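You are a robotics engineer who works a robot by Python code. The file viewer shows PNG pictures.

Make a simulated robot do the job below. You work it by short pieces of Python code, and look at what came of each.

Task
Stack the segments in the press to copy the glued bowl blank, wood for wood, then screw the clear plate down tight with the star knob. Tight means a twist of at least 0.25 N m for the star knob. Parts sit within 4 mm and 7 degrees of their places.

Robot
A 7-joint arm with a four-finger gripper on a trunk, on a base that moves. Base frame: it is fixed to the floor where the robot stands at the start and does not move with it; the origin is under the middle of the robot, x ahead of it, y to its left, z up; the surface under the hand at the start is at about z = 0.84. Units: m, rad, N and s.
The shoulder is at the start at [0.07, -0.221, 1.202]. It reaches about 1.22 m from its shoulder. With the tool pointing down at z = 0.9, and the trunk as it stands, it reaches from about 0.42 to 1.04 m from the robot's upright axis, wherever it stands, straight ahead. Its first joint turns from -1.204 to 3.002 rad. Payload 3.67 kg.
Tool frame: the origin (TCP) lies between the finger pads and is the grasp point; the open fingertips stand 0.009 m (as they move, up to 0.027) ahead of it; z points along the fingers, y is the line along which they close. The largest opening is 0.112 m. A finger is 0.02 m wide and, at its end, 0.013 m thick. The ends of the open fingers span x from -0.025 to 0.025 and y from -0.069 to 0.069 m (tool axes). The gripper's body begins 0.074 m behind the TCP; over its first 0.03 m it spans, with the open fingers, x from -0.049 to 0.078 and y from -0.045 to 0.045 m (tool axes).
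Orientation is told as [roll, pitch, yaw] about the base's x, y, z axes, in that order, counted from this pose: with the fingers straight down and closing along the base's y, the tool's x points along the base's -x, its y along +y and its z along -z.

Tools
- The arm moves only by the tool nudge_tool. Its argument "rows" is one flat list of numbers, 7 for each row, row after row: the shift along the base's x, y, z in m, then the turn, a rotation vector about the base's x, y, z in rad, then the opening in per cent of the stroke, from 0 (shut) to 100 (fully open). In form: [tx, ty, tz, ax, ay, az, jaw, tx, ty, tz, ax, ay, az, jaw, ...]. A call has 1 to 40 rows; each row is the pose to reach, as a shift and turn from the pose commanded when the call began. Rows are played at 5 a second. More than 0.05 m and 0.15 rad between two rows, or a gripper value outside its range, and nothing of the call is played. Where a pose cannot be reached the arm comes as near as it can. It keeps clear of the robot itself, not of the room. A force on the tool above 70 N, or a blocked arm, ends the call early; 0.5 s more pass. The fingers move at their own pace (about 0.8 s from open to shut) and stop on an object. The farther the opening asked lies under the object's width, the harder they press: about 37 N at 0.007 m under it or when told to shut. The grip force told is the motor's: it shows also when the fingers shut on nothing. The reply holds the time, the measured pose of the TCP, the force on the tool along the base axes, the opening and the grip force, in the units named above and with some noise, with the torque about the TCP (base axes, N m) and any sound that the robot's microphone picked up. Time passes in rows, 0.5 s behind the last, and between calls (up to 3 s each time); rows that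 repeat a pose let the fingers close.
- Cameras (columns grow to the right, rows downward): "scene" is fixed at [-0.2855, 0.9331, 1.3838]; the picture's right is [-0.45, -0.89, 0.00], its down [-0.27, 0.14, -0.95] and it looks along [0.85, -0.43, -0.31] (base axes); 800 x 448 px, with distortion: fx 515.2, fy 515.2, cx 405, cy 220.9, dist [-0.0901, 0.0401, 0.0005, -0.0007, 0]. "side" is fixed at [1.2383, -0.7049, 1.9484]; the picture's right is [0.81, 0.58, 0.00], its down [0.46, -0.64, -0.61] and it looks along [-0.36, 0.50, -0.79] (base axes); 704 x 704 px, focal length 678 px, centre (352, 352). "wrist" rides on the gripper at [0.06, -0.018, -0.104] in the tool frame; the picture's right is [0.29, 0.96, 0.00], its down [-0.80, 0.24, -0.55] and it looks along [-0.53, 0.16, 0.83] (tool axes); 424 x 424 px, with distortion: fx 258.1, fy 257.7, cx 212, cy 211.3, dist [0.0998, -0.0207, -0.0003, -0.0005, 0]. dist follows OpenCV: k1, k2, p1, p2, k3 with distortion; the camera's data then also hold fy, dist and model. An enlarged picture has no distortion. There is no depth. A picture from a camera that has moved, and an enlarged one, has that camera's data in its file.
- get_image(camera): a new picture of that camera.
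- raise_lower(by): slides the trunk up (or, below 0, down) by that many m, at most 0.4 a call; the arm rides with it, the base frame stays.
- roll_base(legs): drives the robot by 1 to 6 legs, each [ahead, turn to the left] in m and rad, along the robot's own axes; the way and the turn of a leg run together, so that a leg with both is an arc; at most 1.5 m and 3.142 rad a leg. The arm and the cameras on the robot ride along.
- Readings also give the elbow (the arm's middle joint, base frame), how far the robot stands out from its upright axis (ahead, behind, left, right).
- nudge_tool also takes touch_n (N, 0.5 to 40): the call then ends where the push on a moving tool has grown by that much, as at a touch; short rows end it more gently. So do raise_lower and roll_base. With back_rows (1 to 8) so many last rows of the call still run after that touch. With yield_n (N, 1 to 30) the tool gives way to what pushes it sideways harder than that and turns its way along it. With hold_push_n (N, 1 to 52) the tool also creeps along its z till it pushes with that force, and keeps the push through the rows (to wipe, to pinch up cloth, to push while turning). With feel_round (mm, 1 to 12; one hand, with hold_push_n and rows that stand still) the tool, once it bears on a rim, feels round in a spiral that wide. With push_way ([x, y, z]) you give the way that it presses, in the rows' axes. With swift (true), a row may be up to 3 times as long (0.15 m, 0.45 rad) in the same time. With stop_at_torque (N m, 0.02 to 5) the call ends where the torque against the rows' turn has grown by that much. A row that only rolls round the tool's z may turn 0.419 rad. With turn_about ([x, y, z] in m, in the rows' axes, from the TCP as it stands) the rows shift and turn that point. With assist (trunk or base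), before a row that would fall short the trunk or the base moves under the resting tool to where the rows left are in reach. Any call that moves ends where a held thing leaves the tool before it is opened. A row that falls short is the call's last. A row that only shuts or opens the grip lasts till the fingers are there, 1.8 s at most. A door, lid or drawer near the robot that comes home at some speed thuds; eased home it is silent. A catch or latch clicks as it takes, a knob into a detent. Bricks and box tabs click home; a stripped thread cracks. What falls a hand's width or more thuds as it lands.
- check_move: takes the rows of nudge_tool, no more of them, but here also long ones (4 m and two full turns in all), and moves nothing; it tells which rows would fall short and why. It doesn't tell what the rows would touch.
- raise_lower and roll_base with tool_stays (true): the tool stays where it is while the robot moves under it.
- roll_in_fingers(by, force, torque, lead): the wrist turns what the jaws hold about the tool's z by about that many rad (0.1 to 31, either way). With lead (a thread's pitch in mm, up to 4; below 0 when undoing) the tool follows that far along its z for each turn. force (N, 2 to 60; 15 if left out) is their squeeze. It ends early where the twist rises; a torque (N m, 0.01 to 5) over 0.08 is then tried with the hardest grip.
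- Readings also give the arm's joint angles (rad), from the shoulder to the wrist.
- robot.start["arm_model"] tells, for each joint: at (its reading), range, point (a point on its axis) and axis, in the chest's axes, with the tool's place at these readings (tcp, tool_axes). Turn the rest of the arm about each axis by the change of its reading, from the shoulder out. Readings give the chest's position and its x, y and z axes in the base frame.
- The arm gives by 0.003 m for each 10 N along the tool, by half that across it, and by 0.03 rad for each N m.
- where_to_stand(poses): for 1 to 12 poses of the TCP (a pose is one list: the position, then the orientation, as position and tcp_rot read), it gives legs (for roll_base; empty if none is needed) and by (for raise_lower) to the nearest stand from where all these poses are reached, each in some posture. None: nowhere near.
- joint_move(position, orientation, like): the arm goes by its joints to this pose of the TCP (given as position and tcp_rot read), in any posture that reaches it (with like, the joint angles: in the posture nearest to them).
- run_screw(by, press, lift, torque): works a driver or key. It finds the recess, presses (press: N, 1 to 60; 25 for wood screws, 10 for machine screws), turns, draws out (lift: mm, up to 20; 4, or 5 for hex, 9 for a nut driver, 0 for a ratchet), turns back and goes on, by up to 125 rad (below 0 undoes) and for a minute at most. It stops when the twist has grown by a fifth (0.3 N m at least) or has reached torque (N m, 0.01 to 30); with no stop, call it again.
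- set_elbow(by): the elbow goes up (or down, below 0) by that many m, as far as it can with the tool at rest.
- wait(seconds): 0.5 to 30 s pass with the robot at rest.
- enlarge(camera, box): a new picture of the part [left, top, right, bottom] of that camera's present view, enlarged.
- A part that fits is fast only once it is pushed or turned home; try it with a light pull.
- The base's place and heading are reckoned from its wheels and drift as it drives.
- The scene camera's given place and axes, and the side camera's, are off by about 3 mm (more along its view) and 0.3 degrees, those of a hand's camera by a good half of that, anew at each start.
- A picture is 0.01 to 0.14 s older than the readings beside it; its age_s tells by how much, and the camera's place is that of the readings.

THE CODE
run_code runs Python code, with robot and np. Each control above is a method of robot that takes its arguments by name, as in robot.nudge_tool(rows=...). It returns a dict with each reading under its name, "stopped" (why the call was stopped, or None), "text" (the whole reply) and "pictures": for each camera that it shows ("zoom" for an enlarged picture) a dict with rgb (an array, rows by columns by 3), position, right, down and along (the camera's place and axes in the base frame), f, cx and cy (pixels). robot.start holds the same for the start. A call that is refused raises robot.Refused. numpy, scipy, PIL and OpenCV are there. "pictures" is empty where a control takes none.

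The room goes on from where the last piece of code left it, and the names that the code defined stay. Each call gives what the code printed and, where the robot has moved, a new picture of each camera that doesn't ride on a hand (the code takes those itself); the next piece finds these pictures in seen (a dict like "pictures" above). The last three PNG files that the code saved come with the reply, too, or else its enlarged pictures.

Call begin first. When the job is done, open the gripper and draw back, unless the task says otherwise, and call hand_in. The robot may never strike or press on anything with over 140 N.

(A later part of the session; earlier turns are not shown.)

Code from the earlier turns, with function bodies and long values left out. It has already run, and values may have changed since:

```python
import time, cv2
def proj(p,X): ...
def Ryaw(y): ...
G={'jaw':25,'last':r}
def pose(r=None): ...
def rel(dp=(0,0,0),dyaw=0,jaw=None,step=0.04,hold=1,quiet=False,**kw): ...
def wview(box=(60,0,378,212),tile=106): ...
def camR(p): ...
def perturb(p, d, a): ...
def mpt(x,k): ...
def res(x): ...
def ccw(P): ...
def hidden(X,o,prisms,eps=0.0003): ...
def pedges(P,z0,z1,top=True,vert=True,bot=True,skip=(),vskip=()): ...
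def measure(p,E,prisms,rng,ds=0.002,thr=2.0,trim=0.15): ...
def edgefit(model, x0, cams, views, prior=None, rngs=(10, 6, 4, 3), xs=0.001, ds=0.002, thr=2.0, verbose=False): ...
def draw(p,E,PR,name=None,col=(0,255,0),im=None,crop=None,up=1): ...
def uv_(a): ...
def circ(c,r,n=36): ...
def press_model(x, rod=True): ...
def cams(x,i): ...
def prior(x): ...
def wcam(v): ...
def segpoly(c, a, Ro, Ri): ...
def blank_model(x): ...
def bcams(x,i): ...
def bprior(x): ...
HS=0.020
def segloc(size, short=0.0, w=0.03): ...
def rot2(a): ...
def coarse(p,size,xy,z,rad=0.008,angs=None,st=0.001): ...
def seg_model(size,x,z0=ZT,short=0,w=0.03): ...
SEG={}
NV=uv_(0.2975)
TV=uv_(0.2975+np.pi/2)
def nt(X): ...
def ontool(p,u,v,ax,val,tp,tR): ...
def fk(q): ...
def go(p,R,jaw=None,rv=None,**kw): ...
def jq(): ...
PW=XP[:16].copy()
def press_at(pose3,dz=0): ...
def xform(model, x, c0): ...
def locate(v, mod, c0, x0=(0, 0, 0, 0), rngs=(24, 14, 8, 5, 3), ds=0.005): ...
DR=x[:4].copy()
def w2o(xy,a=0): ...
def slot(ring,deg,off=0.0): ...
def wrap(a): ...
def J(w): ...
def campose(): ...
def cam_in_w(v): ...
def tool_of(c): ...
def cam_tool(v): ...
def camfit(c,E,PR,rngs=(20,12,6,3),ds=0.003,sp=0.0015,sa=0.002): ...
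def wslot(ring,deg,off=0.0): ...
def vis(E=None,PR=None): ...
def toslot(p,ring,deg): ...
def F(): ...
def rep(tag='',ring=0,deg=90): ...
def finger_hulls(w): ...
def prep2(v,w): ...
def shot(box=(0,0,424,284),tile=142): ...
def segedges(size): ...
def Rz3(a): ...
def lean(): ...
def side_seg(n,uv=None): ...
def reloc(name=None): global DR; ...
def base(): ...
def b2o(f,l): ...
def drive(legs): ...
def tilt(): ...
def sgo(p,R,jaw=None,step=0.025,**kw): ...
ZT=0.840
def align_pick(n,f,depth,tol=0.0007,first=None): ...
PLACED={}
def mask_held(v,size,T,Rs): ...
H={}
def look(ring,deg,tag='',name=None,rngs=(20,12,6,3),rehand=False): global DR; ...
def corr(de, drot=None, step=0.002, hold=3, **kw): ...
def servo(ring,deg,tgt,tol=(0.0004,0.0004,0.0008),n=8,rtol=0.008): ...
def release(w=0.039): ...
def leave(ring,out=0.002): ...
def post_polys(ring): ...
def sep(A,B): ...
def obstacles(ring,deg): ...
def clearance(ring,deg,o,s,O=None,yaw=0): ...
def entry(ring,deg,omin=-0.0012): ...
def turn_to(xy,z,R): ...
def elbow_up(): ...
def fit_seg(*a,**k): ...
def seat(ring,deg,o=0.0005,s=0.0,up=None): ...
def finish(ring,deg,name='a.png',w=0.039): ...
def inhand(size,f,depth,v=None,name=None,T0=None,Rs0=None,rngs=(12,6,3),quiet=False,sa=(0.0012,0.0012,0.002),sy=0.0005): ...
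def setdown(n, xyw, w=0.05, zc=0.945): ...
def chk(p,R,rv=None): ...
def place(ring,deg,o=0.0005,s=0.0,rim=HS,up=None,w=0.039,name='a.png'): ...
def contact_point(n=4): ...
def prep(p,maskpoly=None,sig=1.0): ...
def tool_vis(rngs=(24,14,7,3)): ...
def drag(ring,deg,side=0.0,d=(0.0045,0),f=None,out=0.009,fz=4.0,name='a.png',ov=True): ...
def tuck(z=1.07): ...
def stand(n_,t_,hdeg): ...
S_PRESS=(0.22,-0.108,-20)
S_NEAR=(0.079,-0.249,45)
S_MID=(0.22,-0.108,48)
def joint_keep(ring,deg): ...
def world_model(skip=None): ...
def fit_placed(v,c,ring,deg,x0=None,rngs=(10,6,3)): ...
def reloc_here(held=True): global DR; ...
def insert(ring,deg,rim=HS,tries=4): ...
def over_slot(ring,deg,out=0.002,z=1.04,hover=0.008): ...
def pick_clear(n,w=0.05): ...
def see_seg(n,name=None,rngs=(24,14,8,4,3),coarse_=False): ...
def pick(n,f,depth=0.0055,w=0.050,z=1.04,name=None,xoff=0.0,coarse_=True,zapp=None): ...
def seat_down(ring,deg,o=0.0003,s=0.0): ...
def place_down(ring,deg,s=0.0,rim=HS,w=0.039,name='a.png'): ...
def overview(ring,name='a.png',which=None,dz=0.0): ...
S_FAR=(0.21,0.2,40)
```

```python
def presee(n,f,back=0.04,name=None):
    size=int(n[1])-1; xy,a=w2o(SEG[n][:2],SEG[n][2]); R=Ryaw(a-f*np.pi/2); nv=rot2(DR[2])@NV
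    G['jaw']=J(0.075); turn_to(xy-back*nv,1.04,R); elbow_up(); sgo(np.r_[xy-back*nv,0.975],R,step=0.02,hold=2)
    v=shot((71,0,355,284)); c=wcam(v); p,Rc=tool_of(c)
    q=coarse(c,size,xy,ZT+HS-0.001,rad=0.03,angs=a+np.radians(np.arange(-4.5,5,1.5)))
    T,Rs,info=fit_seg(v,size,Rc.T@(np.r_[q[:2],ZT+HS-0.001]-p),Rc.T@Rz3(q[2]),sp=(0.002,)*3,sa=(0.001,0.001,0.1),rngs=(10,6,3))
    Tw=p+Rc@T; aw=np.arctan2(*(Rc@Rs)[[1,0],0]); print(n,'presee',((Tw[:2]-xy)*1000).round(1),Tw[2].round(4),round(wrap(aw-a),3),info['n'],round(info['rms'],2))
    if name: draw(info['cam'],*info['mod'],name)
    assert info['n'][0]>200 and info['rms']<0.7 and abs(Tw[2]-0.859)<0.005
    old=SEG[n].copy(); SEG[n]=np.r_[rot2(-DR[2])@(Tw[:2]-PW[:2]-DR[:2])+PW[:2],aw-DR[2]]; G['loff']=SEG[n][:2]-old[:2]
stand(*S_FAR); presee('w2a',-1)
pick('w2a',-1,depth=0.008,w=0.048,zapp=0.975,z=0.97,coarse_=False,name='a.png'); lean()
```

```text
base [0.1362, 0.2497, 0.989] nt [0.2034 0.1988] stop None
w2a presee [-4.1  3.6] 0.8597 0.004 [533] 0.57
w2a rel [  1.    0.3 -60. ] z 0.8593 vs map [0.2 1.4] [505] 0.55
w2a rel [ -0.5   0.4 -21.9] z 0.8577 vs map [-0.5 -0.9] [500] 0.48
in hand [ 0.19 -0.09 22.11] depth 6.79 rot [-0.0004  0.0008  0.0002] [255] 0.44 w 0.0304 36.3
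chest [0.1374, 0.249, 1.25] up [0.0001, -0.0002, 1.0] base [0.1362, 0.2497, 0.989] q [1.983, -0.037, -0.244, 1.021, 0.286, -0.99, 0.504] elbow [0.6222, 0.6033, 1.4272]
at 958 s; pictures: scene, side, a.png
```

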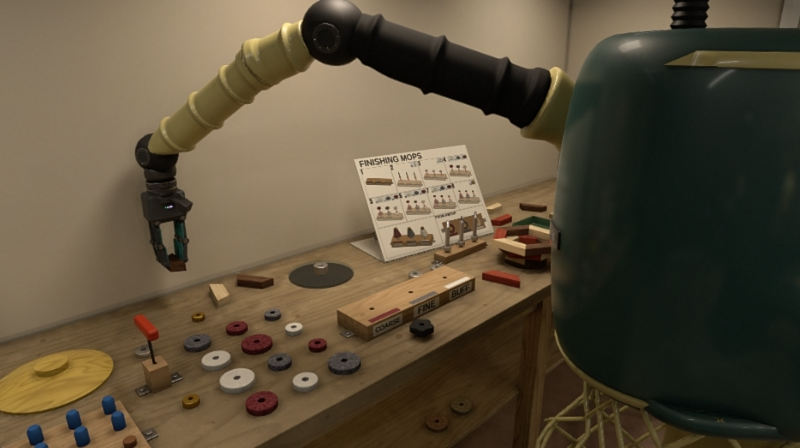

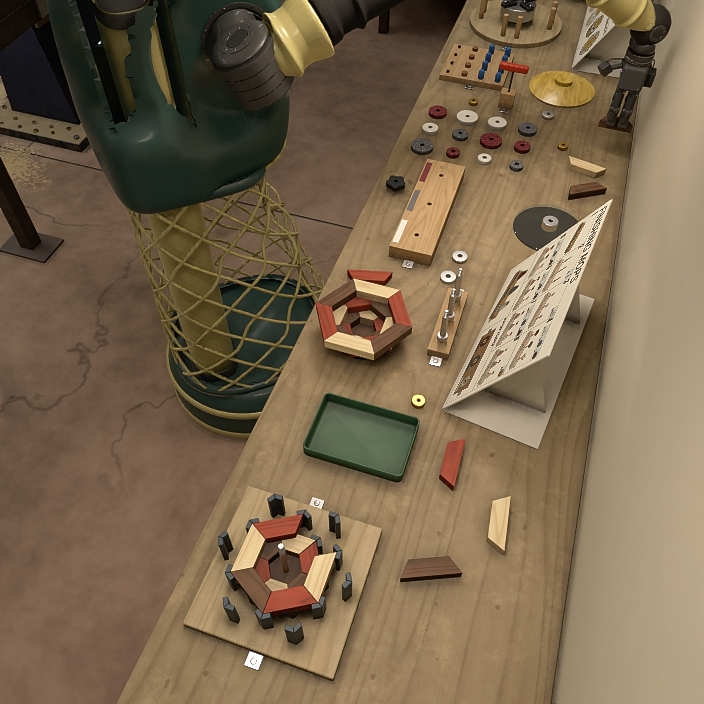

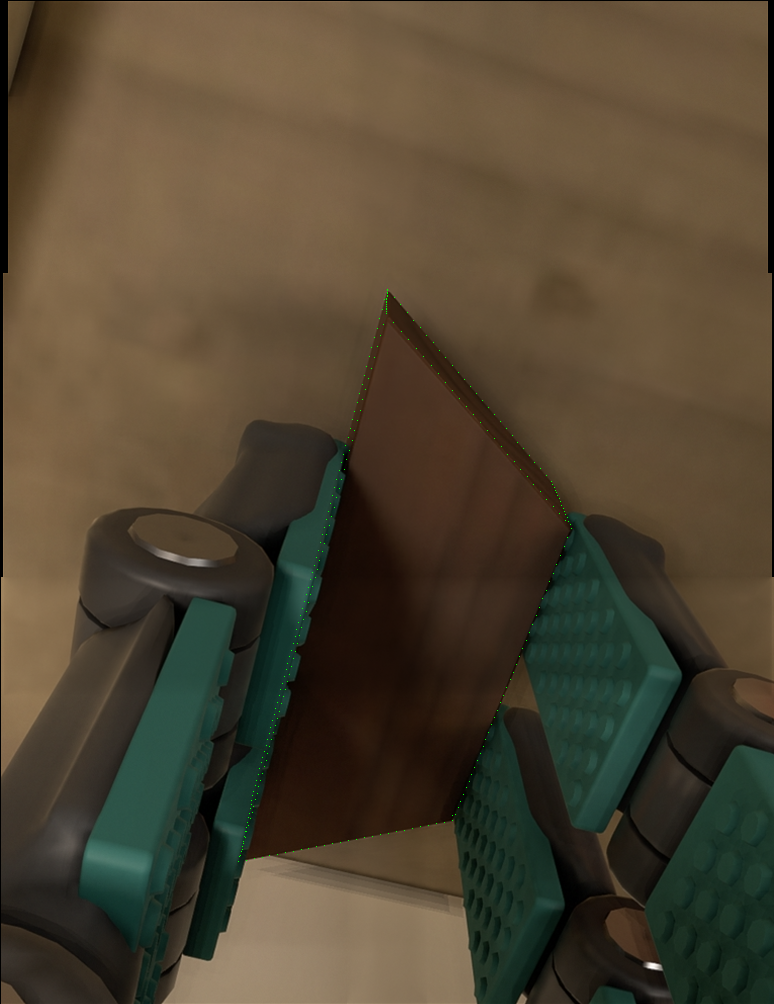

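```python
p=pose()[0]; sgo(np.r_[p[:2]-0.12*NV,1.0],None,step=0.02)
spot=0.875*NV+0.29*TV+G['loff']; xy,a=w2o(spot,0.2975+np.radians(5))
turn_to(xy,1.0,Ryaw(a+np.pi/2)); elbow_up()
setdown('w2a',spot)
rel((0,0,1.02-pose()[0][2]),step=0.02,quiet=True)
pick('w2a',1,depth=0.0055,w=0.048,zapp=1.02)
stand(*S_PRESS); place(1,60,o=0.0003); lean()
```

```text
t 972.2 pos [0.7603, 0.5252, 0.8806] rot [0.001, 0.001, 1.925] F [0.5, 0.1, 0.5] T [0.0, 0.03, 0.02] w 0.03 gf 35.9 stop stopped in row 11: the force on the tool changed by as much as was asked; the commanded pose now lies on the row's line, as far along as the tool got {}
open 0.0493 [ 0.02 -0.12  0.14] []
w2a rel [ -1.    0.5 -59.8] z 0.8581 vs map [-0.9 -0.6] [457] 0.44
w2a rel [  0.2  -0.5 -22.8] z 0.8588 vs map [1.9 0.5] [452] 0.43
in hand [-0.43  0.07 24.07] depth 4.83 rot [-0.0003  0.      0.0036] [282] 0.5 w 0.03 36.1
base [0.2448, -0.0357, -0.084] nt [ 0.2236 -0.1059] stop None
DR [-0.017  -0.0202 -0.03    0.0008] score 0.72 [292] 0.6
hover out,side,up [ 2.82 -2.52 28.44] rot [ 0.001  0.004 -0.006] F [-0.1 -0.2 -0.4] n 332 rms 0.60
entry [ 0.93 -0.3  -0.1 ]
 servo out,side,up [-0.15  0.56 21.04] rot [-0.003 -0.003  0.003] F [ 0.2 -0.5 -0.2] n 301 rms 0.63
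 servo out,side,up [-0.46  0.32 21.6 ] rot [-0.003 -0.003  0.003] F [ 0.3  0.1 -0.1] n 304 rms 0.63
enter out,side,up [-0.49 -0.18 15.57] rot [-0.003 -0.003  0.004] F [ 0.4  0.3 -0.2] n 278 rms 0.62
down out,side,up [ 0.36 -0.18  6.03] rot [-0.003 -0.002  0.004] F [-0.3  0.1 -0.1] n 268 rms 0.61
open 0.0383 [-0.22 -0.09  0.05] []
  placed r2@180: out 0.68 side - yaw 0.04 dz 0.31 n 129 rms 0.20
  placed r2@240: out 0.76 side - yaw -0.01 dz -0.09 n 129 rms 0.22
  placed r2@300: out 0.60 side - yaw -0.01 dz -0.08 n 129 rms 0.18
  placed r2@0: out 0.49 side - yaw -0.02 dz -0.02 n 129 rms 0.18
  placed r2@120: out 0.66 side - yaw 0.12 dz -0.04 n 129 rms 0.28
  placed r2@60: out -0.16 side - yaw 0.64 dz -0.11 n 129 rms 0.17
chest [0.2436, -0.0351, 1.2497] up [0.0, -0.0006, 1.0] base [0.2448, -0.0357, -0.082] q [2.564, 0.344, -0.051, 1.916, -0.428, -0.658, 0.279] elbow [0.5783, -0.4646, 1.6365]
at 1035 s; pictures: scene, side, a.png
```

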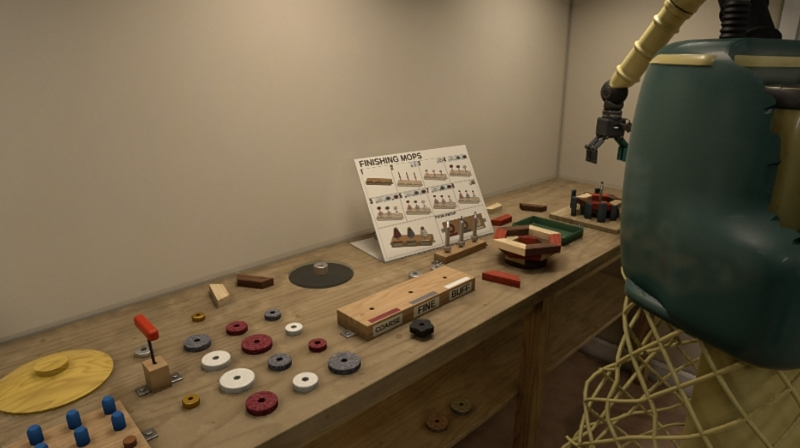

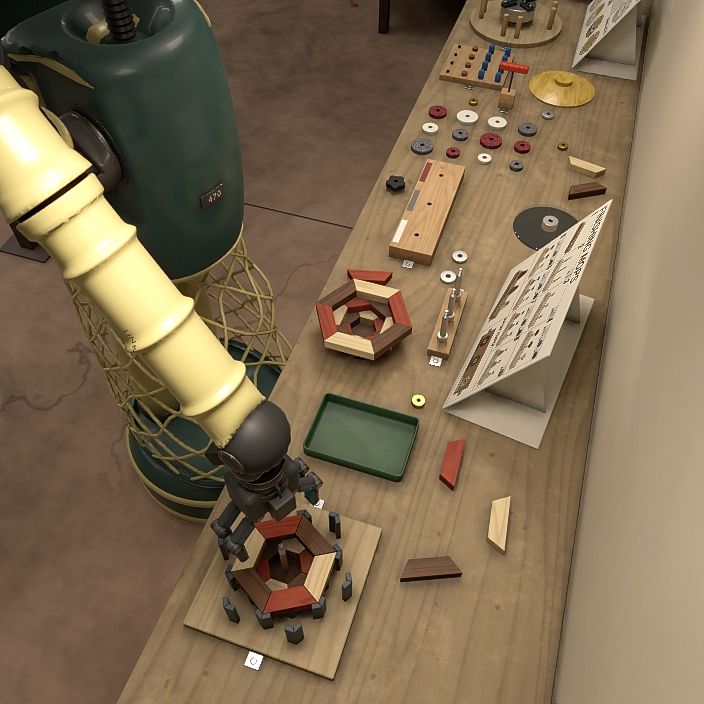

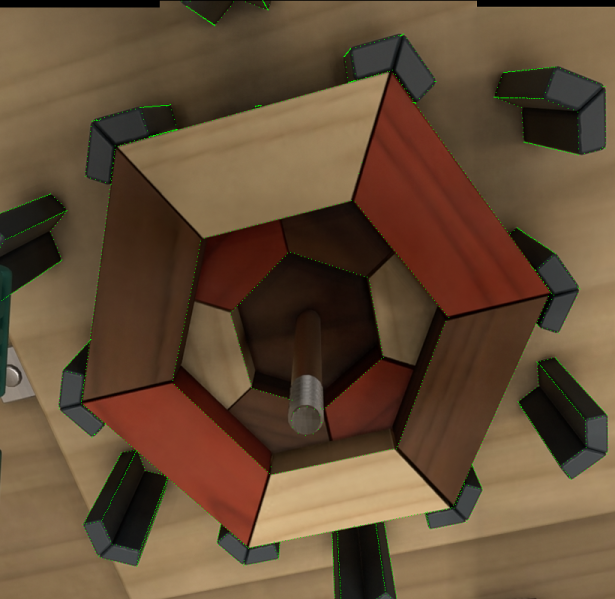

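```python
def insert(ring,deg,rim=HS,tries=4):
    o,s,c=entry(ring,deg); t=max(0.00025,min(0.0005,c*0.45))
    levels=[rim] if (ring<2 or rim<0.015) else [rim,0.012]
    for rim in levels:
        for k in range(tries):
            servo(ring,deg,(o,s,rim+0.0018),tol=(t,t,0.0012),rtol=0.006)
            r=corr((0,0,rim-0.005-H['e'][2]),step=0.001,touch_n=3); look(ring,deg,'enter'+(' STOP' if r['stopped'] else ''),rngs=(12,6,3))
            for i in range(4):
                if H['e'][2]<rim-0.002 or H['Fs'][2]>2.5: break
                corr((0.4*(o-H['e'][0]),0.4*(s-H['e'][1]),-0.0009)); look(ring,deg,' press',rngs=(8,4,3))
            if H['e'][2]<rim-0.002: break
            cp=contact_point()
            corr((0,0,0.004)); look(ring,deg,' lift',rngs=(12,6,3))
        else: return False
    return True
CL=0.0006
pick('r3b',-1,depth=0.009,w=0.048)
if place_down(2,210,rim=0.012,name='b.png'):
    pick('m3b',-1,depth=0.009,w=0.048); place_down(2,270,s=-0.0003)
```

```text
elbow raised from swivel 0.65
r3b rel [ -0.5   2.  -59.6] z 0.8578 vs map [0.5 2.2] [589] 0.54
r3b rel [  0.3   0.4 -19.9] z 0.858 vs map [-1.9  1.3] [589] 0.66
in hand [ 0.05 -0.14 19.05] depth 9.85 rot [-0.0007  0.0001  0.0012] [302] 0.45 w 0.0298 36.3
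DR [-0.0167 -0.0189 -0.034   0.0004] score 0.78 [324] 0.53
hover out,side,up [ 1.04  1.23 27.77] rot [ 0.001 -0.004 -0.009] F [-0.  -0.2 -0.6] n 322 rms 0.60
entry [ 1.45 -1.2   0.  ]
 servo out,side,up [-1.14  0.27 13.9 ] rot [-0.007  0.002 -0.   ] F [-0.2  0.2 -0.6] n 293 rms 0.61
 servo out,side,up [-1.85 -0.02 13.07] rot [ 0.002 -0.002 -0.   ] F [ 0.1 -0.1 -0.5] n 291 rms 0.62
 servo out,side,up [-1.18 -0.48 13.45] rot [ 0.002 -0.002 -0.   ] F [ 0.3 -0.  -0.2] n 290 rms 0.61
enter out,side,up [-0.77  0.05  7.61] rot [ 0.002 -0.002 -0.   ] F [-0.1 -0.5 -0. ] n 275 rms 0.63
down out,side,up [-0.07  0.14  2.92] rot [ 0.001 -0.002 -0.   ] F [ 0.1  0.2 -0.5] n 267 rms 0.62
rest STOP out,side,up [-0.01  0.48  0.25] rot [ 0.001 -0.003  0.   ] F [-0.2 -0.3  0.5] n 272 rms 0.63
 out out,side,up [0.64 0.12 0.54] rot [ 0.001 -0.001  0.002] F [-0.1  0.3  1.1] n 262 rms 0.61
open 0.0381 [ 0.05 -0.06  0.31] []
  placed r3@210: out 0.50 side 0.10 yaw 0.28 dz 0.08 n 236 rms 0.27
m3b rel [ -3.3   2.1 -61.5] z 0.8576 vs map [-4.1  2.1] [578] 0.7
m3b rel [ -0.2  -0.3 -19.7] z 0.857 vs map [2.3 1.2] [540] 0.62
in hand [ 0.72 -0.03 18.28] depth 10.62 rot [ 0.001  -0.0012  0.0005] [309] 0.58 w 0.0298 36.0
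DR [-0.0164 -0.0181 -0.0322 -0.0006] score 0.73 [309] 0.49
hover out,side,up [ 2.41  2.69 28.02] rot [-0.005 -0.004 -0.002] F [ 0.2  0.5 -0.6] n 257 rms 0.56
entry [ 0.67 -0.5   0.5 ]
 servo out,side,up [-1.21  0.11 21.04] rot [ 0.009  0.002 -0.003] F [ 0.3 -0.2 -0.4] n 250 rms 0.61
 servo out,side,up [-0.29  0.09 21.58] rot [-0.002 -0.002 -0.003] F [ 0.5 -0.  -0.4] n 238 rms 0.57
 servo out,side,up [-0.56  0.16 21.6 ] rot [-0.002 -0.002 -0.003] F [-0.1  0.5 -0.8] n 245 rms 0.58
 servo out,side,up [-0.55  0.16 21.66] rot [-0.002 -0.002 -0.003] F [-0.1 -0.3 -0.3] n 244 rms 0.58
 servo out,side,up [-0.75  0.94 22.12] rot [-0.003 -0.002 -0.003] F [-0.4  0.1 -0.6] n 239 rms 0.58
 servo out,side,up [-0.73  0.91 22.09] rot [-0.002 -0.002 -0.003] F [ 0.2  0.1 -0.6] n 239 rms 0.58
 servo out,side,up [-0.48  0.26 22.03] rot [-0.002 -0.002 -0.003] F [ 0.4  0.2 -0.5] n 243 rms 0.58
enter out,side,up [-0.06  0.68 14.88] rot [-0.003 -0.002 -0.002] F [-0.1 -0.1 -0.9] n 229 rms 0.58
 servo out,side,up [-0.24  0.05 14.22] rot [-0.003 -0.002 -0.002] F [ 0.3  0.1 -0.2] n 224 rms 0.57
 servo out,side,up [-0.48  0.81 13.61] rot [-0.003 -0.002 -0.003] F [ 0.1  0.  -0.5] n 227 rms 0.57
 servo out,side,up [-0.48  0.75 13.62] rot [-0.003 -0.002 -0.003] F [-0.1  0.2 -0.5] n 227 rms 0.57
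enter out,side,up [-1.19  0.8   7.03] rot [-0.003 -0.001 -0.002] F [ 0.1 -0.4 -0.5] n 223 rms 0.60
down out,side,up [-0.72  0.27  3.11] rot [-0.003 -0.001 -0.002] F [-0.  -0.2 -0.6] n 219 rms 0.61
 seat out,side,up [ 0.54 -0.36  2.63] rot [-0.003 -0.001 -0.002] F [-0.1 -0.5 -0.2] n 221 rms 0.62
rest STOP out,side,up [ 0.83 -0.87  0.71] rot [-0.004 -0.002 -0.001] F [-0.3  0.1  1.4] n 217 rms 0.59
open 0.0379 [ 0.2  -0.02  0.01] []
  placed r3@210: out 0.50 side -0.01 yaw -0.01 dz 0.24 n 202 rms 0.41
  placed r3@270: out 0.07 side -0.44 yaw -0.05 dz -0.28 n 202 rms 0.24
at 1135 s; pictures: scene, side, b.png, a.png
```

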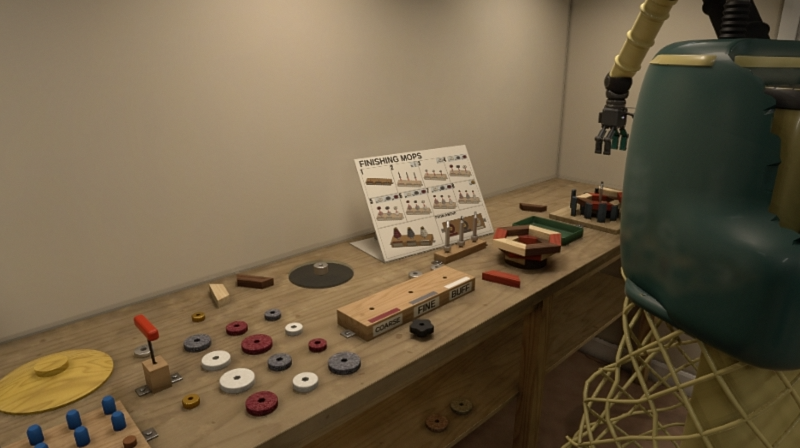

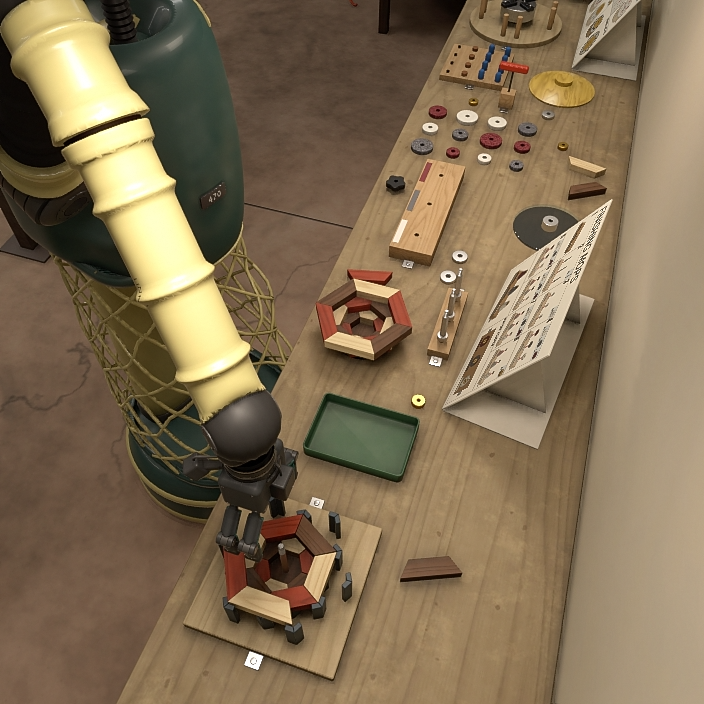

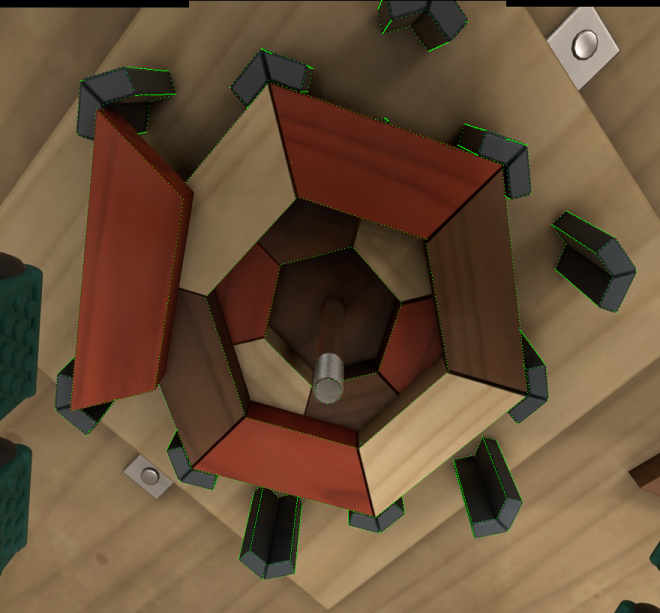

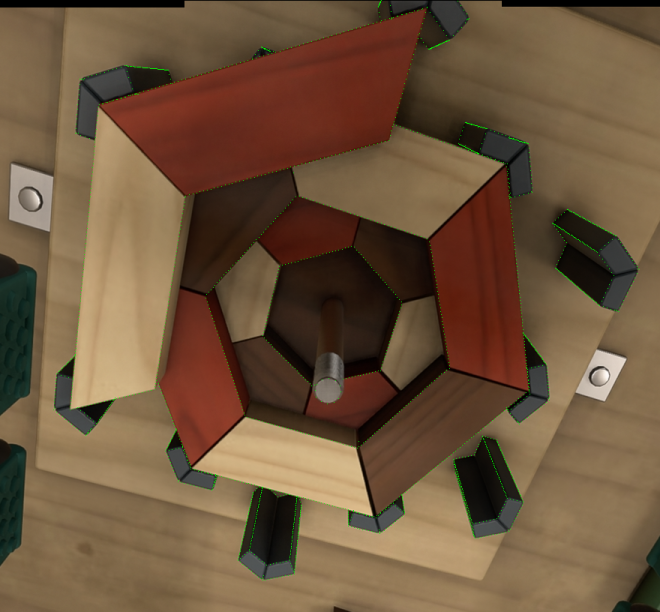

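```python
pick('w3b',-1,depth=0.009,w=0.048)
if place_down(2,330,s=-0.0003):
    stand(*S_NEAR); presee('r3a',1,back=0.0); pick('r3a',1,depth=0.009,w=0.044,zapp=0.975,coarse_=False,name='b.png')
```

```text
w3b rel [ -2.2   0.6 -60.4] z 0.8575 vs map [-0.4 -0.5] [586] 0.6
w3b rel [ -0.4   0.4 -19.6] z 0.8578 vs map [-1.2  0.6] [582] 0.51
in hand [ 0.15 -0.29 19.84] depth 9.06 rot [-0.0008 -0.0005 -0.0046] [277] 0.54 w 0.03 36.0
DR [-0.0187 -0.0187 -0.032   0.    ] score 0.71 [248] 0.49
hover out,side,up [ 1.25  0.7  28.05] rot [-0.006  0.002  0.   ] F [ 0.2  0.1 -0.1] n 276 rms 0.52
entry [ 0.89 -0.6   0.3 ]
 servo out,side,up [-0.25  0.82 21.25] rot [0.002 0.    0.001] F [ 0.2  0.3 -0.4] n 254 rms 0.55
 servo out,side,up [-0.88  0.3  21.62] rot [ 0.003 -0.    -0.001] F [-0.3 -0.  -0.5] n 244 rms 0.54
enter out,side,up [-0.75 -0.2  15.2 ] rot [ 0.003 -0.    -0.002] F [-0.  -0.2 -0.4] n 234 rms 0.56
 servo out,side,up [-0.82  0.21 14.02] rot [ 0.003 -0.001 -0.002] F [-0.2 -0.  -0.4] n 233 rms 0.55
enter out,side,up [-1.06  0.31  6.93] rot [ 0.003 -0.001 -0.003] F [-0.2  0.1 -0.3] n 228 rms 0.57
down out,side,up [ 0.   -0.03  3.14] rot [ 0.003 -0.    -0.002] F [-0.3  0.2 -0.4] n 225 rms 0.57
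rest STOP out,side,up [0.11 0.5  0.82] rot [ 0.002 -0.001 -0.001] F [-0.4  0.   0. ] n 224 rms 0.60
 out out,side,up [0.44 0.14 0.69] rot [ 0.002 -0.001 -0.001] F [-0.3  0.5  1.2] n 225 rms 0.59
open 0.0379 [-0.2   0.15  0.11] []
  placed r3@210: out 0.37 side 0.37 yaw -0.15 dz 0.45 n 202 rms 0.34
  placed r3@270: out 0.15 side - yaw 0.00 dz 0.11 n 168 rms 0.23
  placed r3@330: out 0.50 side 0.63 yaw -0.03 dz -0.23 n 202 rms 0.21
base [0.1397, -0.2091, 1.056] nt [ 0.0723 -0.2409] stop None
r3a presee [-0.8  6.4] 0.8592 0.002 [512] 0.51
r3a rel [ -1.8   0.2 -58.8] z 0.8594 vs map [-1.3  0.4] [517] 0.46
r3a rel [  0.3  -0.2 -20.4] z 0.8591 vs map [ 0.8 -0.3] [568] 0.45
in hand [-0.48 -0.04 20.08] depth 8.82 rot [-0.0004 -0.0006  0.0005] [348] 0.51 w 0.03 35.8
at 1203 s; pictures: scene, side, a.png, b.png
```

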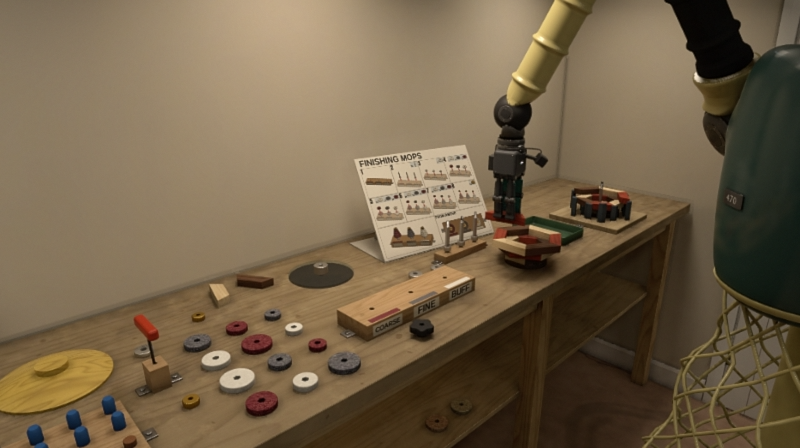

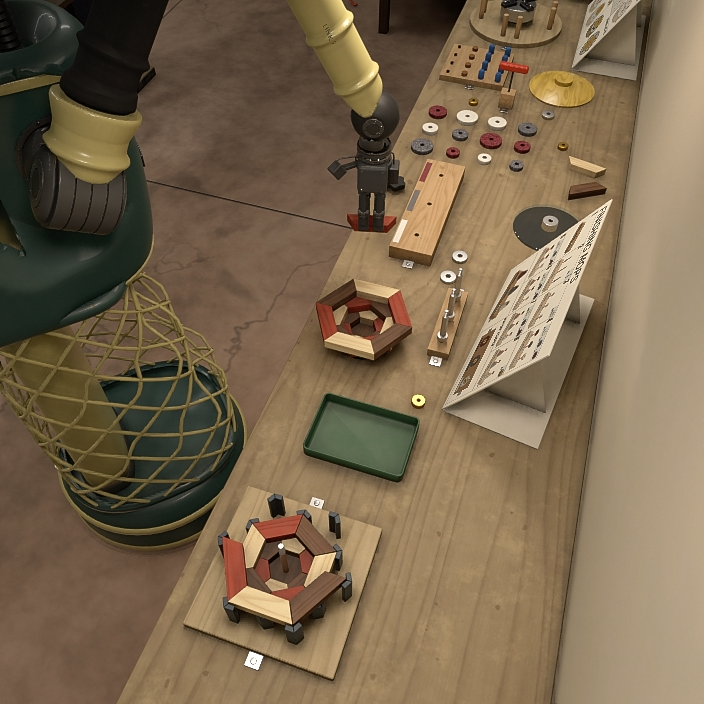

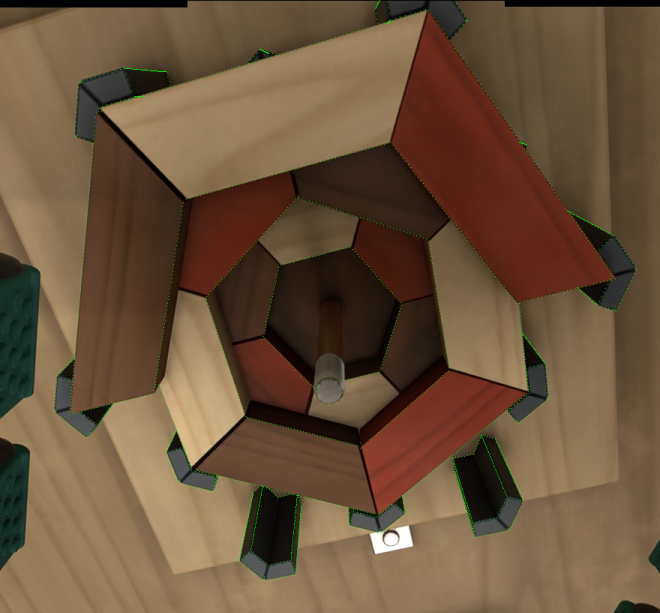

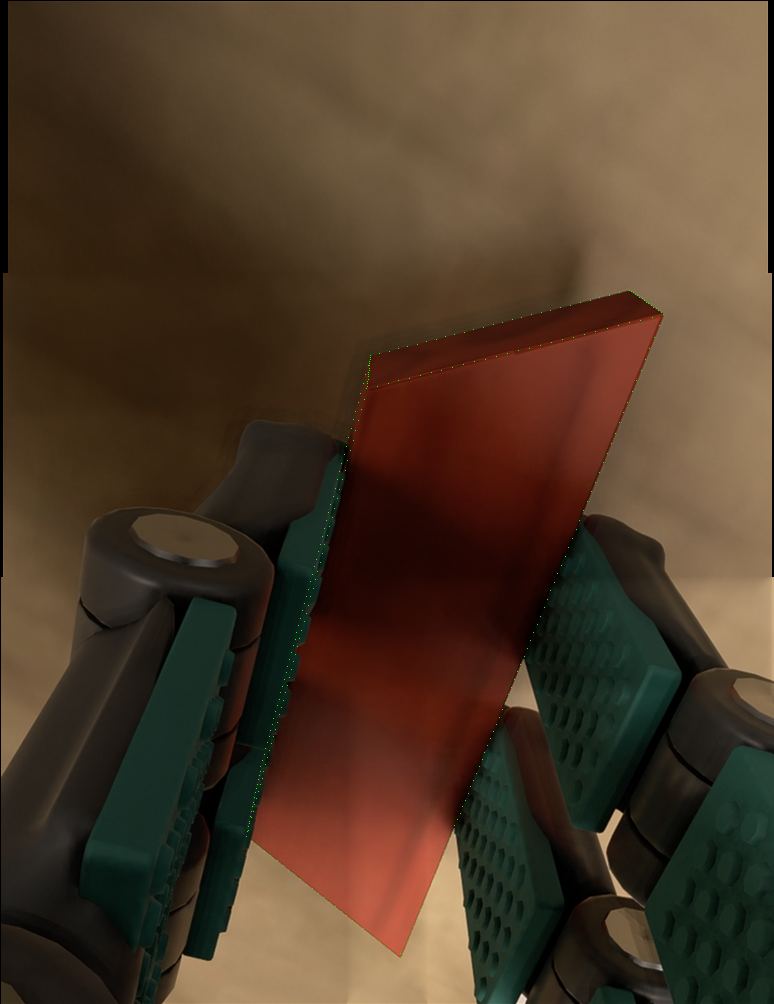

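```python
def insert(ring,deg,rim=HS,tries=4):
    o,s,c=entry(ring,deg); nb=[(ring,(deg+d)%360) in PLACED for d in(-60,60)]
    o1=o+(0.0018 if all(nb) else 0.0005); s1=s+0.0008*(nb[0]-nb[1])
    s2=s-0.0002*(nb[0]-nb[1])
    for rim,o_,s_,t in[(HS,o1,s1,0.0006),(0.012,o,s2,0.00035)]:
        for k in range(tries):
            servo(ring,deg,(o_,s_,rim+0.002),tol=(t,t,0.0012),rtol=0.006)
            r=corr((0,0,rim-0.005-H['e'][2]),step=0.001,touch_n=3); look(ring,deg,'enter'+(' STOP' if r['stopped'] else ''),rngs=(12,6,3))
            for i in range(4):
                if H['e'][2]<rim-0.002 or H['Fs'][2]>2.5: break
                corr((0.4*(o_-H['e'][0]),0.4*(s_-H['e'][1]),-0.0009)); look(ring,deg,' press',rngs=(8,4,3))
            if H['e'][2]<rim-0.002: break
            cp=contact_point()
            corr((0,0,0.004)); look(ring,deg,' lift',rngs=(12,6,3))
        else: return False
    return True
stand(*S_PRESS); place_down(2,30,s=-0.0006)
```

```text
base [0.2373, -0.0387, -0.101] nt [ 0.2155 -0.1066] stop None
DR [-0.0171 -0.021  -0.0325 -0.0001] score 0.7 [173] 0.48
hover out,side,up [ 1.19 -1.43 29.33] rot [ 0.002 -0.003 -0.003] F [-0.5  0.3 -0.4] n 205 rms 0.47
entry [ 0.53 -0.4   0.6 ]
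 servo out,side,up [ 0.07  1.27 21.94] rot [ 0.002 -0.002 -0.003] F [-0.1  0.3 -0.7] n 197 rms 0.49
enter out,side,up [-0.61  1.84 14.88] rot [ 0.002 -0.003 -0.002] F [-0.4  0.  -0.6] n 201 rms 0.50
 servo out,side,up [-0.39  0.63 14.52] rot [ 0.002 -0.002 -0.002] F [ 0.   0.2 -0.5] n 200 rms 0.50
enter out,side,up [-0.7   0.63  6.91] rot [ 0.002 -0.002 -0.002] F [ 0.2 -0.  -0.6] n 189 rms 0.53
down out,side,up [ 0.   -0.27  2.74] rot [ 0.002 -0.002 -0.002] F [-0.   0.2 -0.2] n 179 rms 0.54
rest STOP out,side,up [0.59 0.08 0.35] rot [ 0.001 -0.    -0.002] F [-0.2 -0.2  0.8] n 174 rms 0.52
open 0.0381 [-0.01 -0.07  0.09] []
  placed r3@210: out 0.53 side 0.08 yaw -0.00 dz -0.12 n 202 rms 0.24
  placed r3@270: out 0.09 side - yaw 0.06 dz -0.11 n 168 rms 0.14
  placed r3@330: out 0.45 side - yaw -0.33 dz -0.09 n 168 rms 0.13
  placed r3@30: out 0.60 side -0.05 yaw -0.07 dz -0.15 n 202 rms 0.16
at 1235 s; pictures: scene, side, a.png
```

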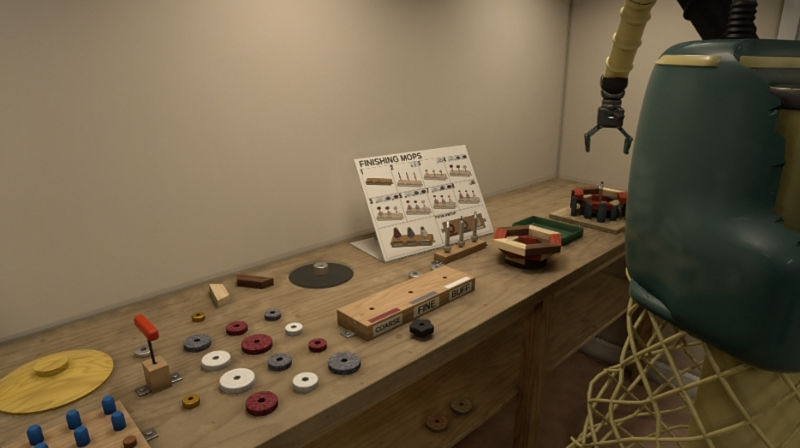

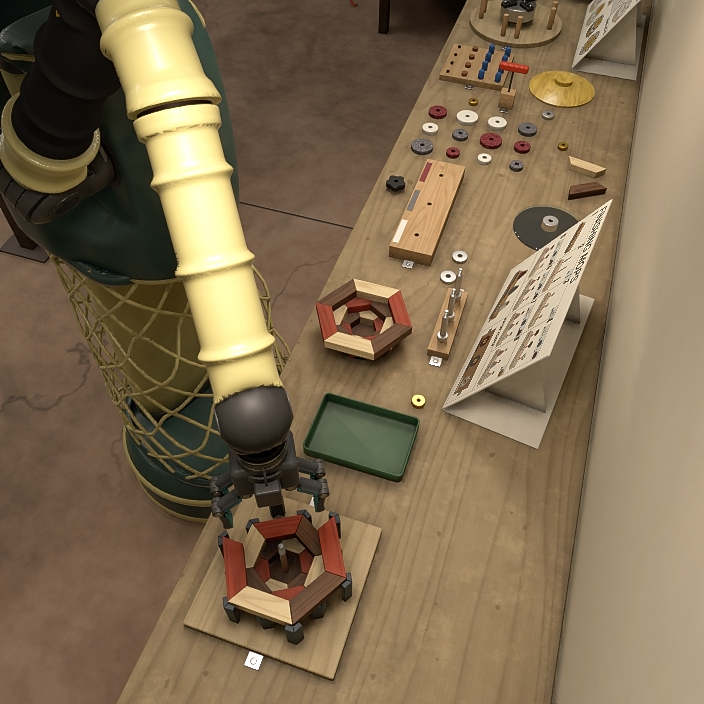

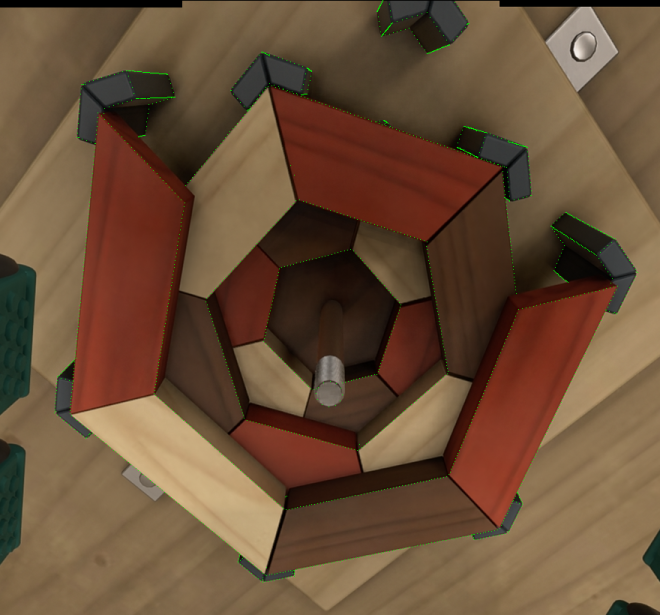

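```python
def edge_search(v,E,PR,rad=0.035):
    c=wcam(v); im=cv2.GaussianBlur(v['_im'],(0,0),1.0); gx=cv2.Sobel(im,cv2.CV_32F,1,0)/8; gy=cv2.Sobel(im,cv2.CV_32F,0,1)/8
    Jxx,Jyy,Jxy=[cv2.GaussianBlur(a.sum(2),(0,0),2.0) for a in(gx*gx,gy*gy,gx*gy)]
    E=np.asarray(E); L=np.linalg.norm(E[:,1]-E[:,0],axis=1); ns=np.maximum(1,(L/0.008).astype(int)); idx=np.repeat(np.arange(len(E)),ns)
    tt=np.concatenate([(np.arange(n)+.5)/n for n in ns]); X=E[idx,0]+(E[idx,1]-E[idx,0])*tt[:,None]; Dv=(E[idx,1]-E[idx,0])/L[idx,None]
    cw=cam_in_w(v); k=~hidden(X,cw['position'],PR); X=X[k]; Dv=Dv[k]
    d=proj(cw,X+0.001*Dv)-proj(cw,X); d/=np.linalg.norm(d,axis=1)[:,None]+1e-9; c2=d[:,1]**2-d[:,0]**2; s2=-4*d[:,0]*d[:,1]
    ok=v['_ok']; Hh,Ww=ok.shape; gr=np.arange(-rad,rad+1e-6,0.00125); D=np.array([(a,b) for a in gr for b in gr])+DR[:2]; res=[]
    for yw in DR[2]+np.arange(-0.05,0.051,0.0125):
        Y=(X[:,:2]-PW[:2])@rot2(yw).T+PW[:2]; Q=np.concatenate([Y[None]+D[:,None],np.broadcast_to(X[None,:,2:],(len(D),len(X),1))],2)
        uv=proj(c,Q.reshape(-1,3)); ins=(uv[:,0]>=0)&(uv[:,0]<Ww)&(uv[:,1]>=0)&(uv[:,1]<Hh); u=uv[:,0].astype(int).clip(0,Ww-1); w_=uv[:,1].astype(int).clip(0,Hh-1)
        vi=(ins*ok[w_,u]).reshape(len(D),-1); q=np.maximum(c2*(Jxx[w_,u]-Jyy[w_,u]).reshape(len(D),-1)+s2*Jxy[w_,u].reshape(len(D),-1),0)**0.25
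        sc=(np.minimum(q,2)*vi).sum(1)/(vi.sum(1)+15); j=np.argmax(sc); res.append((sc[j],D[j],yw))
    return max(res,key=lambda r:r[0])
def reloc_here(held=True):
    global DR
    v=shot()
    if held: v=mask_held(v,H['size'],H['T'],H['Rs']) if held is True else held(v)
    M=world_model(); best=edge_search(v,*M)
    x,info,c=locate(v,M,PW[:2],x0=np.r_[best[1],best[2],0],rngs=(12,8,4,3),ds=0.003)
    print('DR',x[:4],'score',round(best[0],2),info['n'],round(info['rms'],2))
    if not(info['rms']<0.68 and info['n'][0]>120 and abs(x[3])<0.003): draw(c,*xform(M,x,PW[:2]),'c.png'); raise RuntimeError('reloc')
    DR=np.r_[x[:3],0]; G['dz']=x[3]; H['rl']=(v,c,x)
reloc_here(False)
stand(*S_FAR); presee('m3a',1,back=0.02); pick('m3a',1,depth=0.009,w=0.046,zapp=0.975,coarse_=False)
stand(*S_PRESS); place_down(2,90,s=-0.0006)
```

```text
DR [-0.0164 -0.0197 -0.0314  0.0005] score 1.73 [715] 0.44
base [0.1458, 0.2594, 0.96] nt [0.2154 0.2053] stop None
m3a presee [-2.4  4.2] 0.8581 0.004 [525] 0.54
m3a rel [ -3.2   0.4 -62.2] z 0.8579 vs map [-0.6  2. ] [513] 0.54
m3a rel [  0.1   0.2 -20.1] z 0.8583 vs map [ 0.4 -0.4] [553] 0.49
in hand [-0.5  -0.05 19.93] depth 8.97 rot [-0.0005 -0.      0.0027] [348] 0.51 w 0.0299 36.7
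base [0.2387, -0.0425, -0.093] nt [ 0.2158 -0.1106] stop None
DR [-0.0223 -0.0266 -0.0389 -0.    ] score 1.68 [278] 0.44
hover out,side,up [ 2.8   0.41 27.91] rot [ 0.004  0.008 -0.009] F [ 0.4 -0.2 -0.3] n 203 rms 0.43
entry [ 0.85 -0.7   0.4 ]
 servo out,side,up [ 0.09  0.84 22.41] rot [0.001 0.    0.001] F [ 0.  -0.  -0.3] n 198 rms 0.46
enter out,side,up [-0.21  1.4  14.76] rot [0.001 0.    0.002] F [ 0.   0.2 -0.4] n 198 rms 0.50
 servo out,side,up [-0.82  0.6  14.17] rot [ 0.001 -0.     0.003] F [ 0.1 -0.1 -0.4] n 199 rms 0.50
 servo out,side,up [-0.79  0.52 14.2 ] rot [0.001 0.    0.002] F [-0.2 -0.4 -0.6] n 199 rms 0.49
enter out,side,up [-0.31  0.02  7.  ] rot [0.001 0.    0.003] F [-0.1 -0.  -0.4] n 186 rms 0.53
down out,side,up [ 0.14 -0.22  2.63] rot [-0.     0.     0.003] F [ 0.1  0.5 -0.6] n 171 rms 0.53
rest STOP out,side,up [-0.22  0.1  -0.04] rot [-0.     0.     0.003] F [0.4 0.5 0.6] n 171 rms 0.53
 out out,side,up [ 0.19 -0.79 -0.05] rot [-0.001  0.     0.002] F [-0.2  0.5  0.8] n 170 rms 0.54
 out out,side,up [ 0.55 -0.63 -0.13] rot [-0.003 -0.002 -0.001] F [-2.2  0.5  1.1] n 171 rms 0.53
open 0.0381 [-0.25 -0.36  0.18] []
  placed r3@210: out 0.45 side -0.01 yaw -0.02 dz 0.19 n 202 rms 0.43
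  placed r3@270: out 0.03 side - yaw -0.09 dz -0.28 n 168 rms 0.23
  placed r3@330: out 0.43 side - yaw -0.28 dz -0.10 n 168 rms 0.13
  placed r3@30: out 0.72 side - yaw 0.09 dz -0.08 n 168 rms 0.12
  placed r3@90: out 0.65 side -0.53 yaw 0.11 dz -0.19 n 202 rms 0.16
at 1311 s; pictures: scene, side, a.png
```

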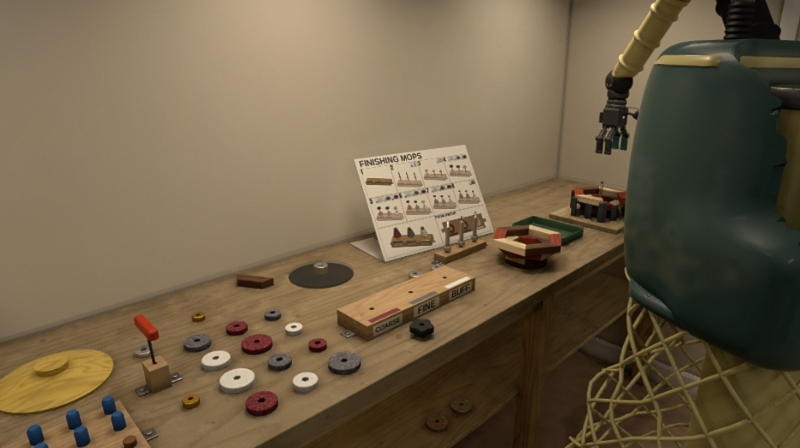

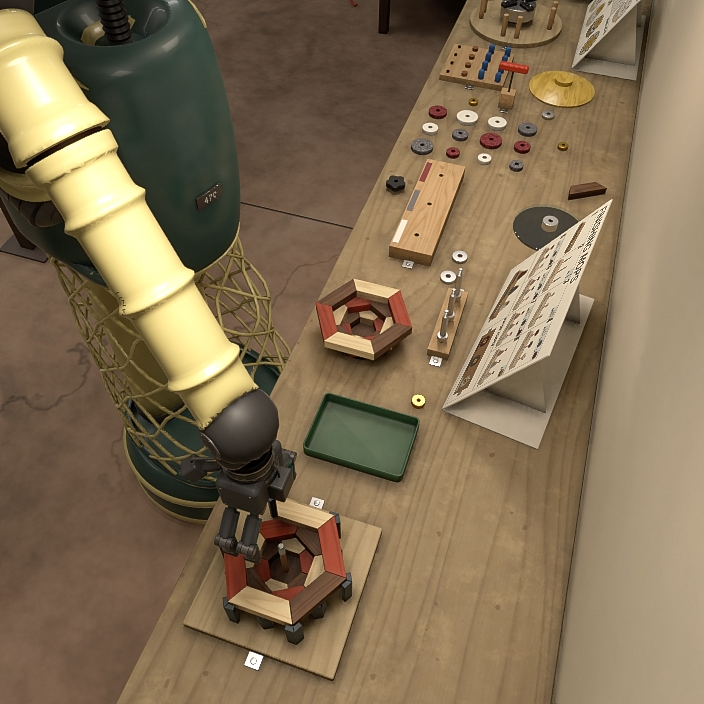

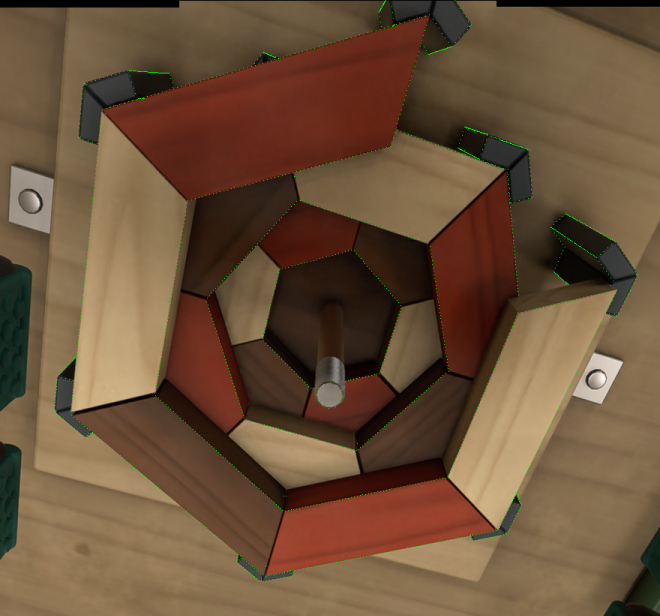

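```python
stand(*S_FAR); presee('w3a',-1,back=0.02); pick('w3a',-1,depth=0.009,w=0.048,zapp=0.975,coarse_=False)
stand(*S_PRESS); place_down(2,150,s=0.0)
```

```text
base [0.1507, 0.2544, 0.935] nt [0.2187 0.199 ] stop None
w3a presee [-1.2  3.2] 0.8592 -0.004 [588] 0.38
w3a rel [ -1.   -2.1 -59.3] z 0.8585 vs map [-0.2  0.5] [589] 0.55
w3a rel [  0.7   0.6 -20.6] z 0.8582 vs map [ 1.2 -0.8] [589] 0.54
in hand [-0.11 -0.09 20.08] depth 8.82 rot [-0.0004  0.0001 -0.0028] [293] 0.41 w 0.0301 36.3
base [0.2303, -0.035, -0.101] nt [ 0.2099 -0.101 ] stop None
DR [-0.035  -0.039  -0.0608 -0.    ] score 1.71 [364] 0.46
hover out,side,up [ 2.04 -0.68 28.54] rot [ 0.    -0.004  0.008] F [-0.  -0.4 -0.7] n 267 rms 0.45
entry [ 0.78 -0.2  -0.2 ]
 servo out,side,up [ 0.76 -0.01 22.52] rot [ 0.    -0.004  0.   ] F [ 0.1 -0.4 -0.4] n 238 rms 0.45
 servo out,side,up [ 1.25 -0.75 21.71] rot [ 0.001 -0.005  0.   ] F [ 0.2 -0.1 -0.3] n 227 rms 0.44
enter out,side,up [ 1.03 -0.54 15.35] rot [-0.    -0.003 -0.001] F [ 0.  -0.2 -0.5] n 214 rms 0.46
 servo out,side,up [ 0.68  0.19 13.82] rot [ 0.001 -0.005  0.   ] F [ 0.1  0.1 -0.3] n 226 rms 0.47
 servo out,side,up [ 0.27 -0.28 13.94] rot [0.005 0.003 0.001] F [-0.2 -0.2 -0.3] n 214 rms 0.48
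 servo out,side,up [ 0.23 -0.12 13.92] rot [0.005 0.003 0.001] F [-0.1 -0.1 -0.7] n 211 rms 0.49
 servo out,side,up [-0.8  -0.52 14.13] rot [-0.007  0.    -0.001] F [-0.1  0.  -0.3] n 212 rms 0.45
 servo out,side,up [ 0.16  0.61 13.6 ] rot [-0.007 -0.     0.001] F [-0.1 -0.1  0. ] n 221 rms 0.47
 servo out,side,up [-0.11 -0.25 14.1 ] rot [0.006 0.003 0.001] F [ 0.4 -0.3 -0.3] n 213 rms 0.47
enter out,side,up [-0.31 -0.58  6.72] rot [0.006 0.003 0.001] F [ 0.1  0.2 -0.8] n 202 rms 0.49
down out,side,up [0.16 0.02 2.91] rot [0.007 0.003 0.001] F [ 0.2  0.  -0.1] n 195 rms 0.50
rest STOP out,side,up [0.08 0.   0.37] rot [0.005 0.002 0.001] F [-0.2 -1.   0.4] n 191 rms 0.51
 out out,side,up [0.28 0.69 0.78] rot [0.01  0.008 0.001] F [-0.9 -1.2  1. ] n 168 rms 0.70
 out out,side,up [0.48 0.58 0.72] rot [0.009 0.006 0.001] F [-2.4 -0.5  1.2] n 168 rms 0.70
open 0.038 [ 0.8  -0.06  0.37] []
  placed r3@210: out 0.57 side - yaw 0.06 dz -0.11 n 168 rms 0.15
  placed r3@270: out 0.09 side - yaw 0.02 dz -0.06 n 168 rms 0.18
  placed r3@330: out 0.40 side - yaw -0.25 dz -0.12 n 168 rms 0.16
  placed r3@30: out 0.65 side - yaw 0.06 dz -0.15 n 168 rms 0.38
  placed r3@90: out 0.54 side - yaw 0.00 dz 0.29 n 168 rms 0.16
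  placed r3@150: out 0.72 side - yaw 0.06 dz -0.30 n 168 rms 0.23
at 1388 s; pictures: scene, side, a.png
```

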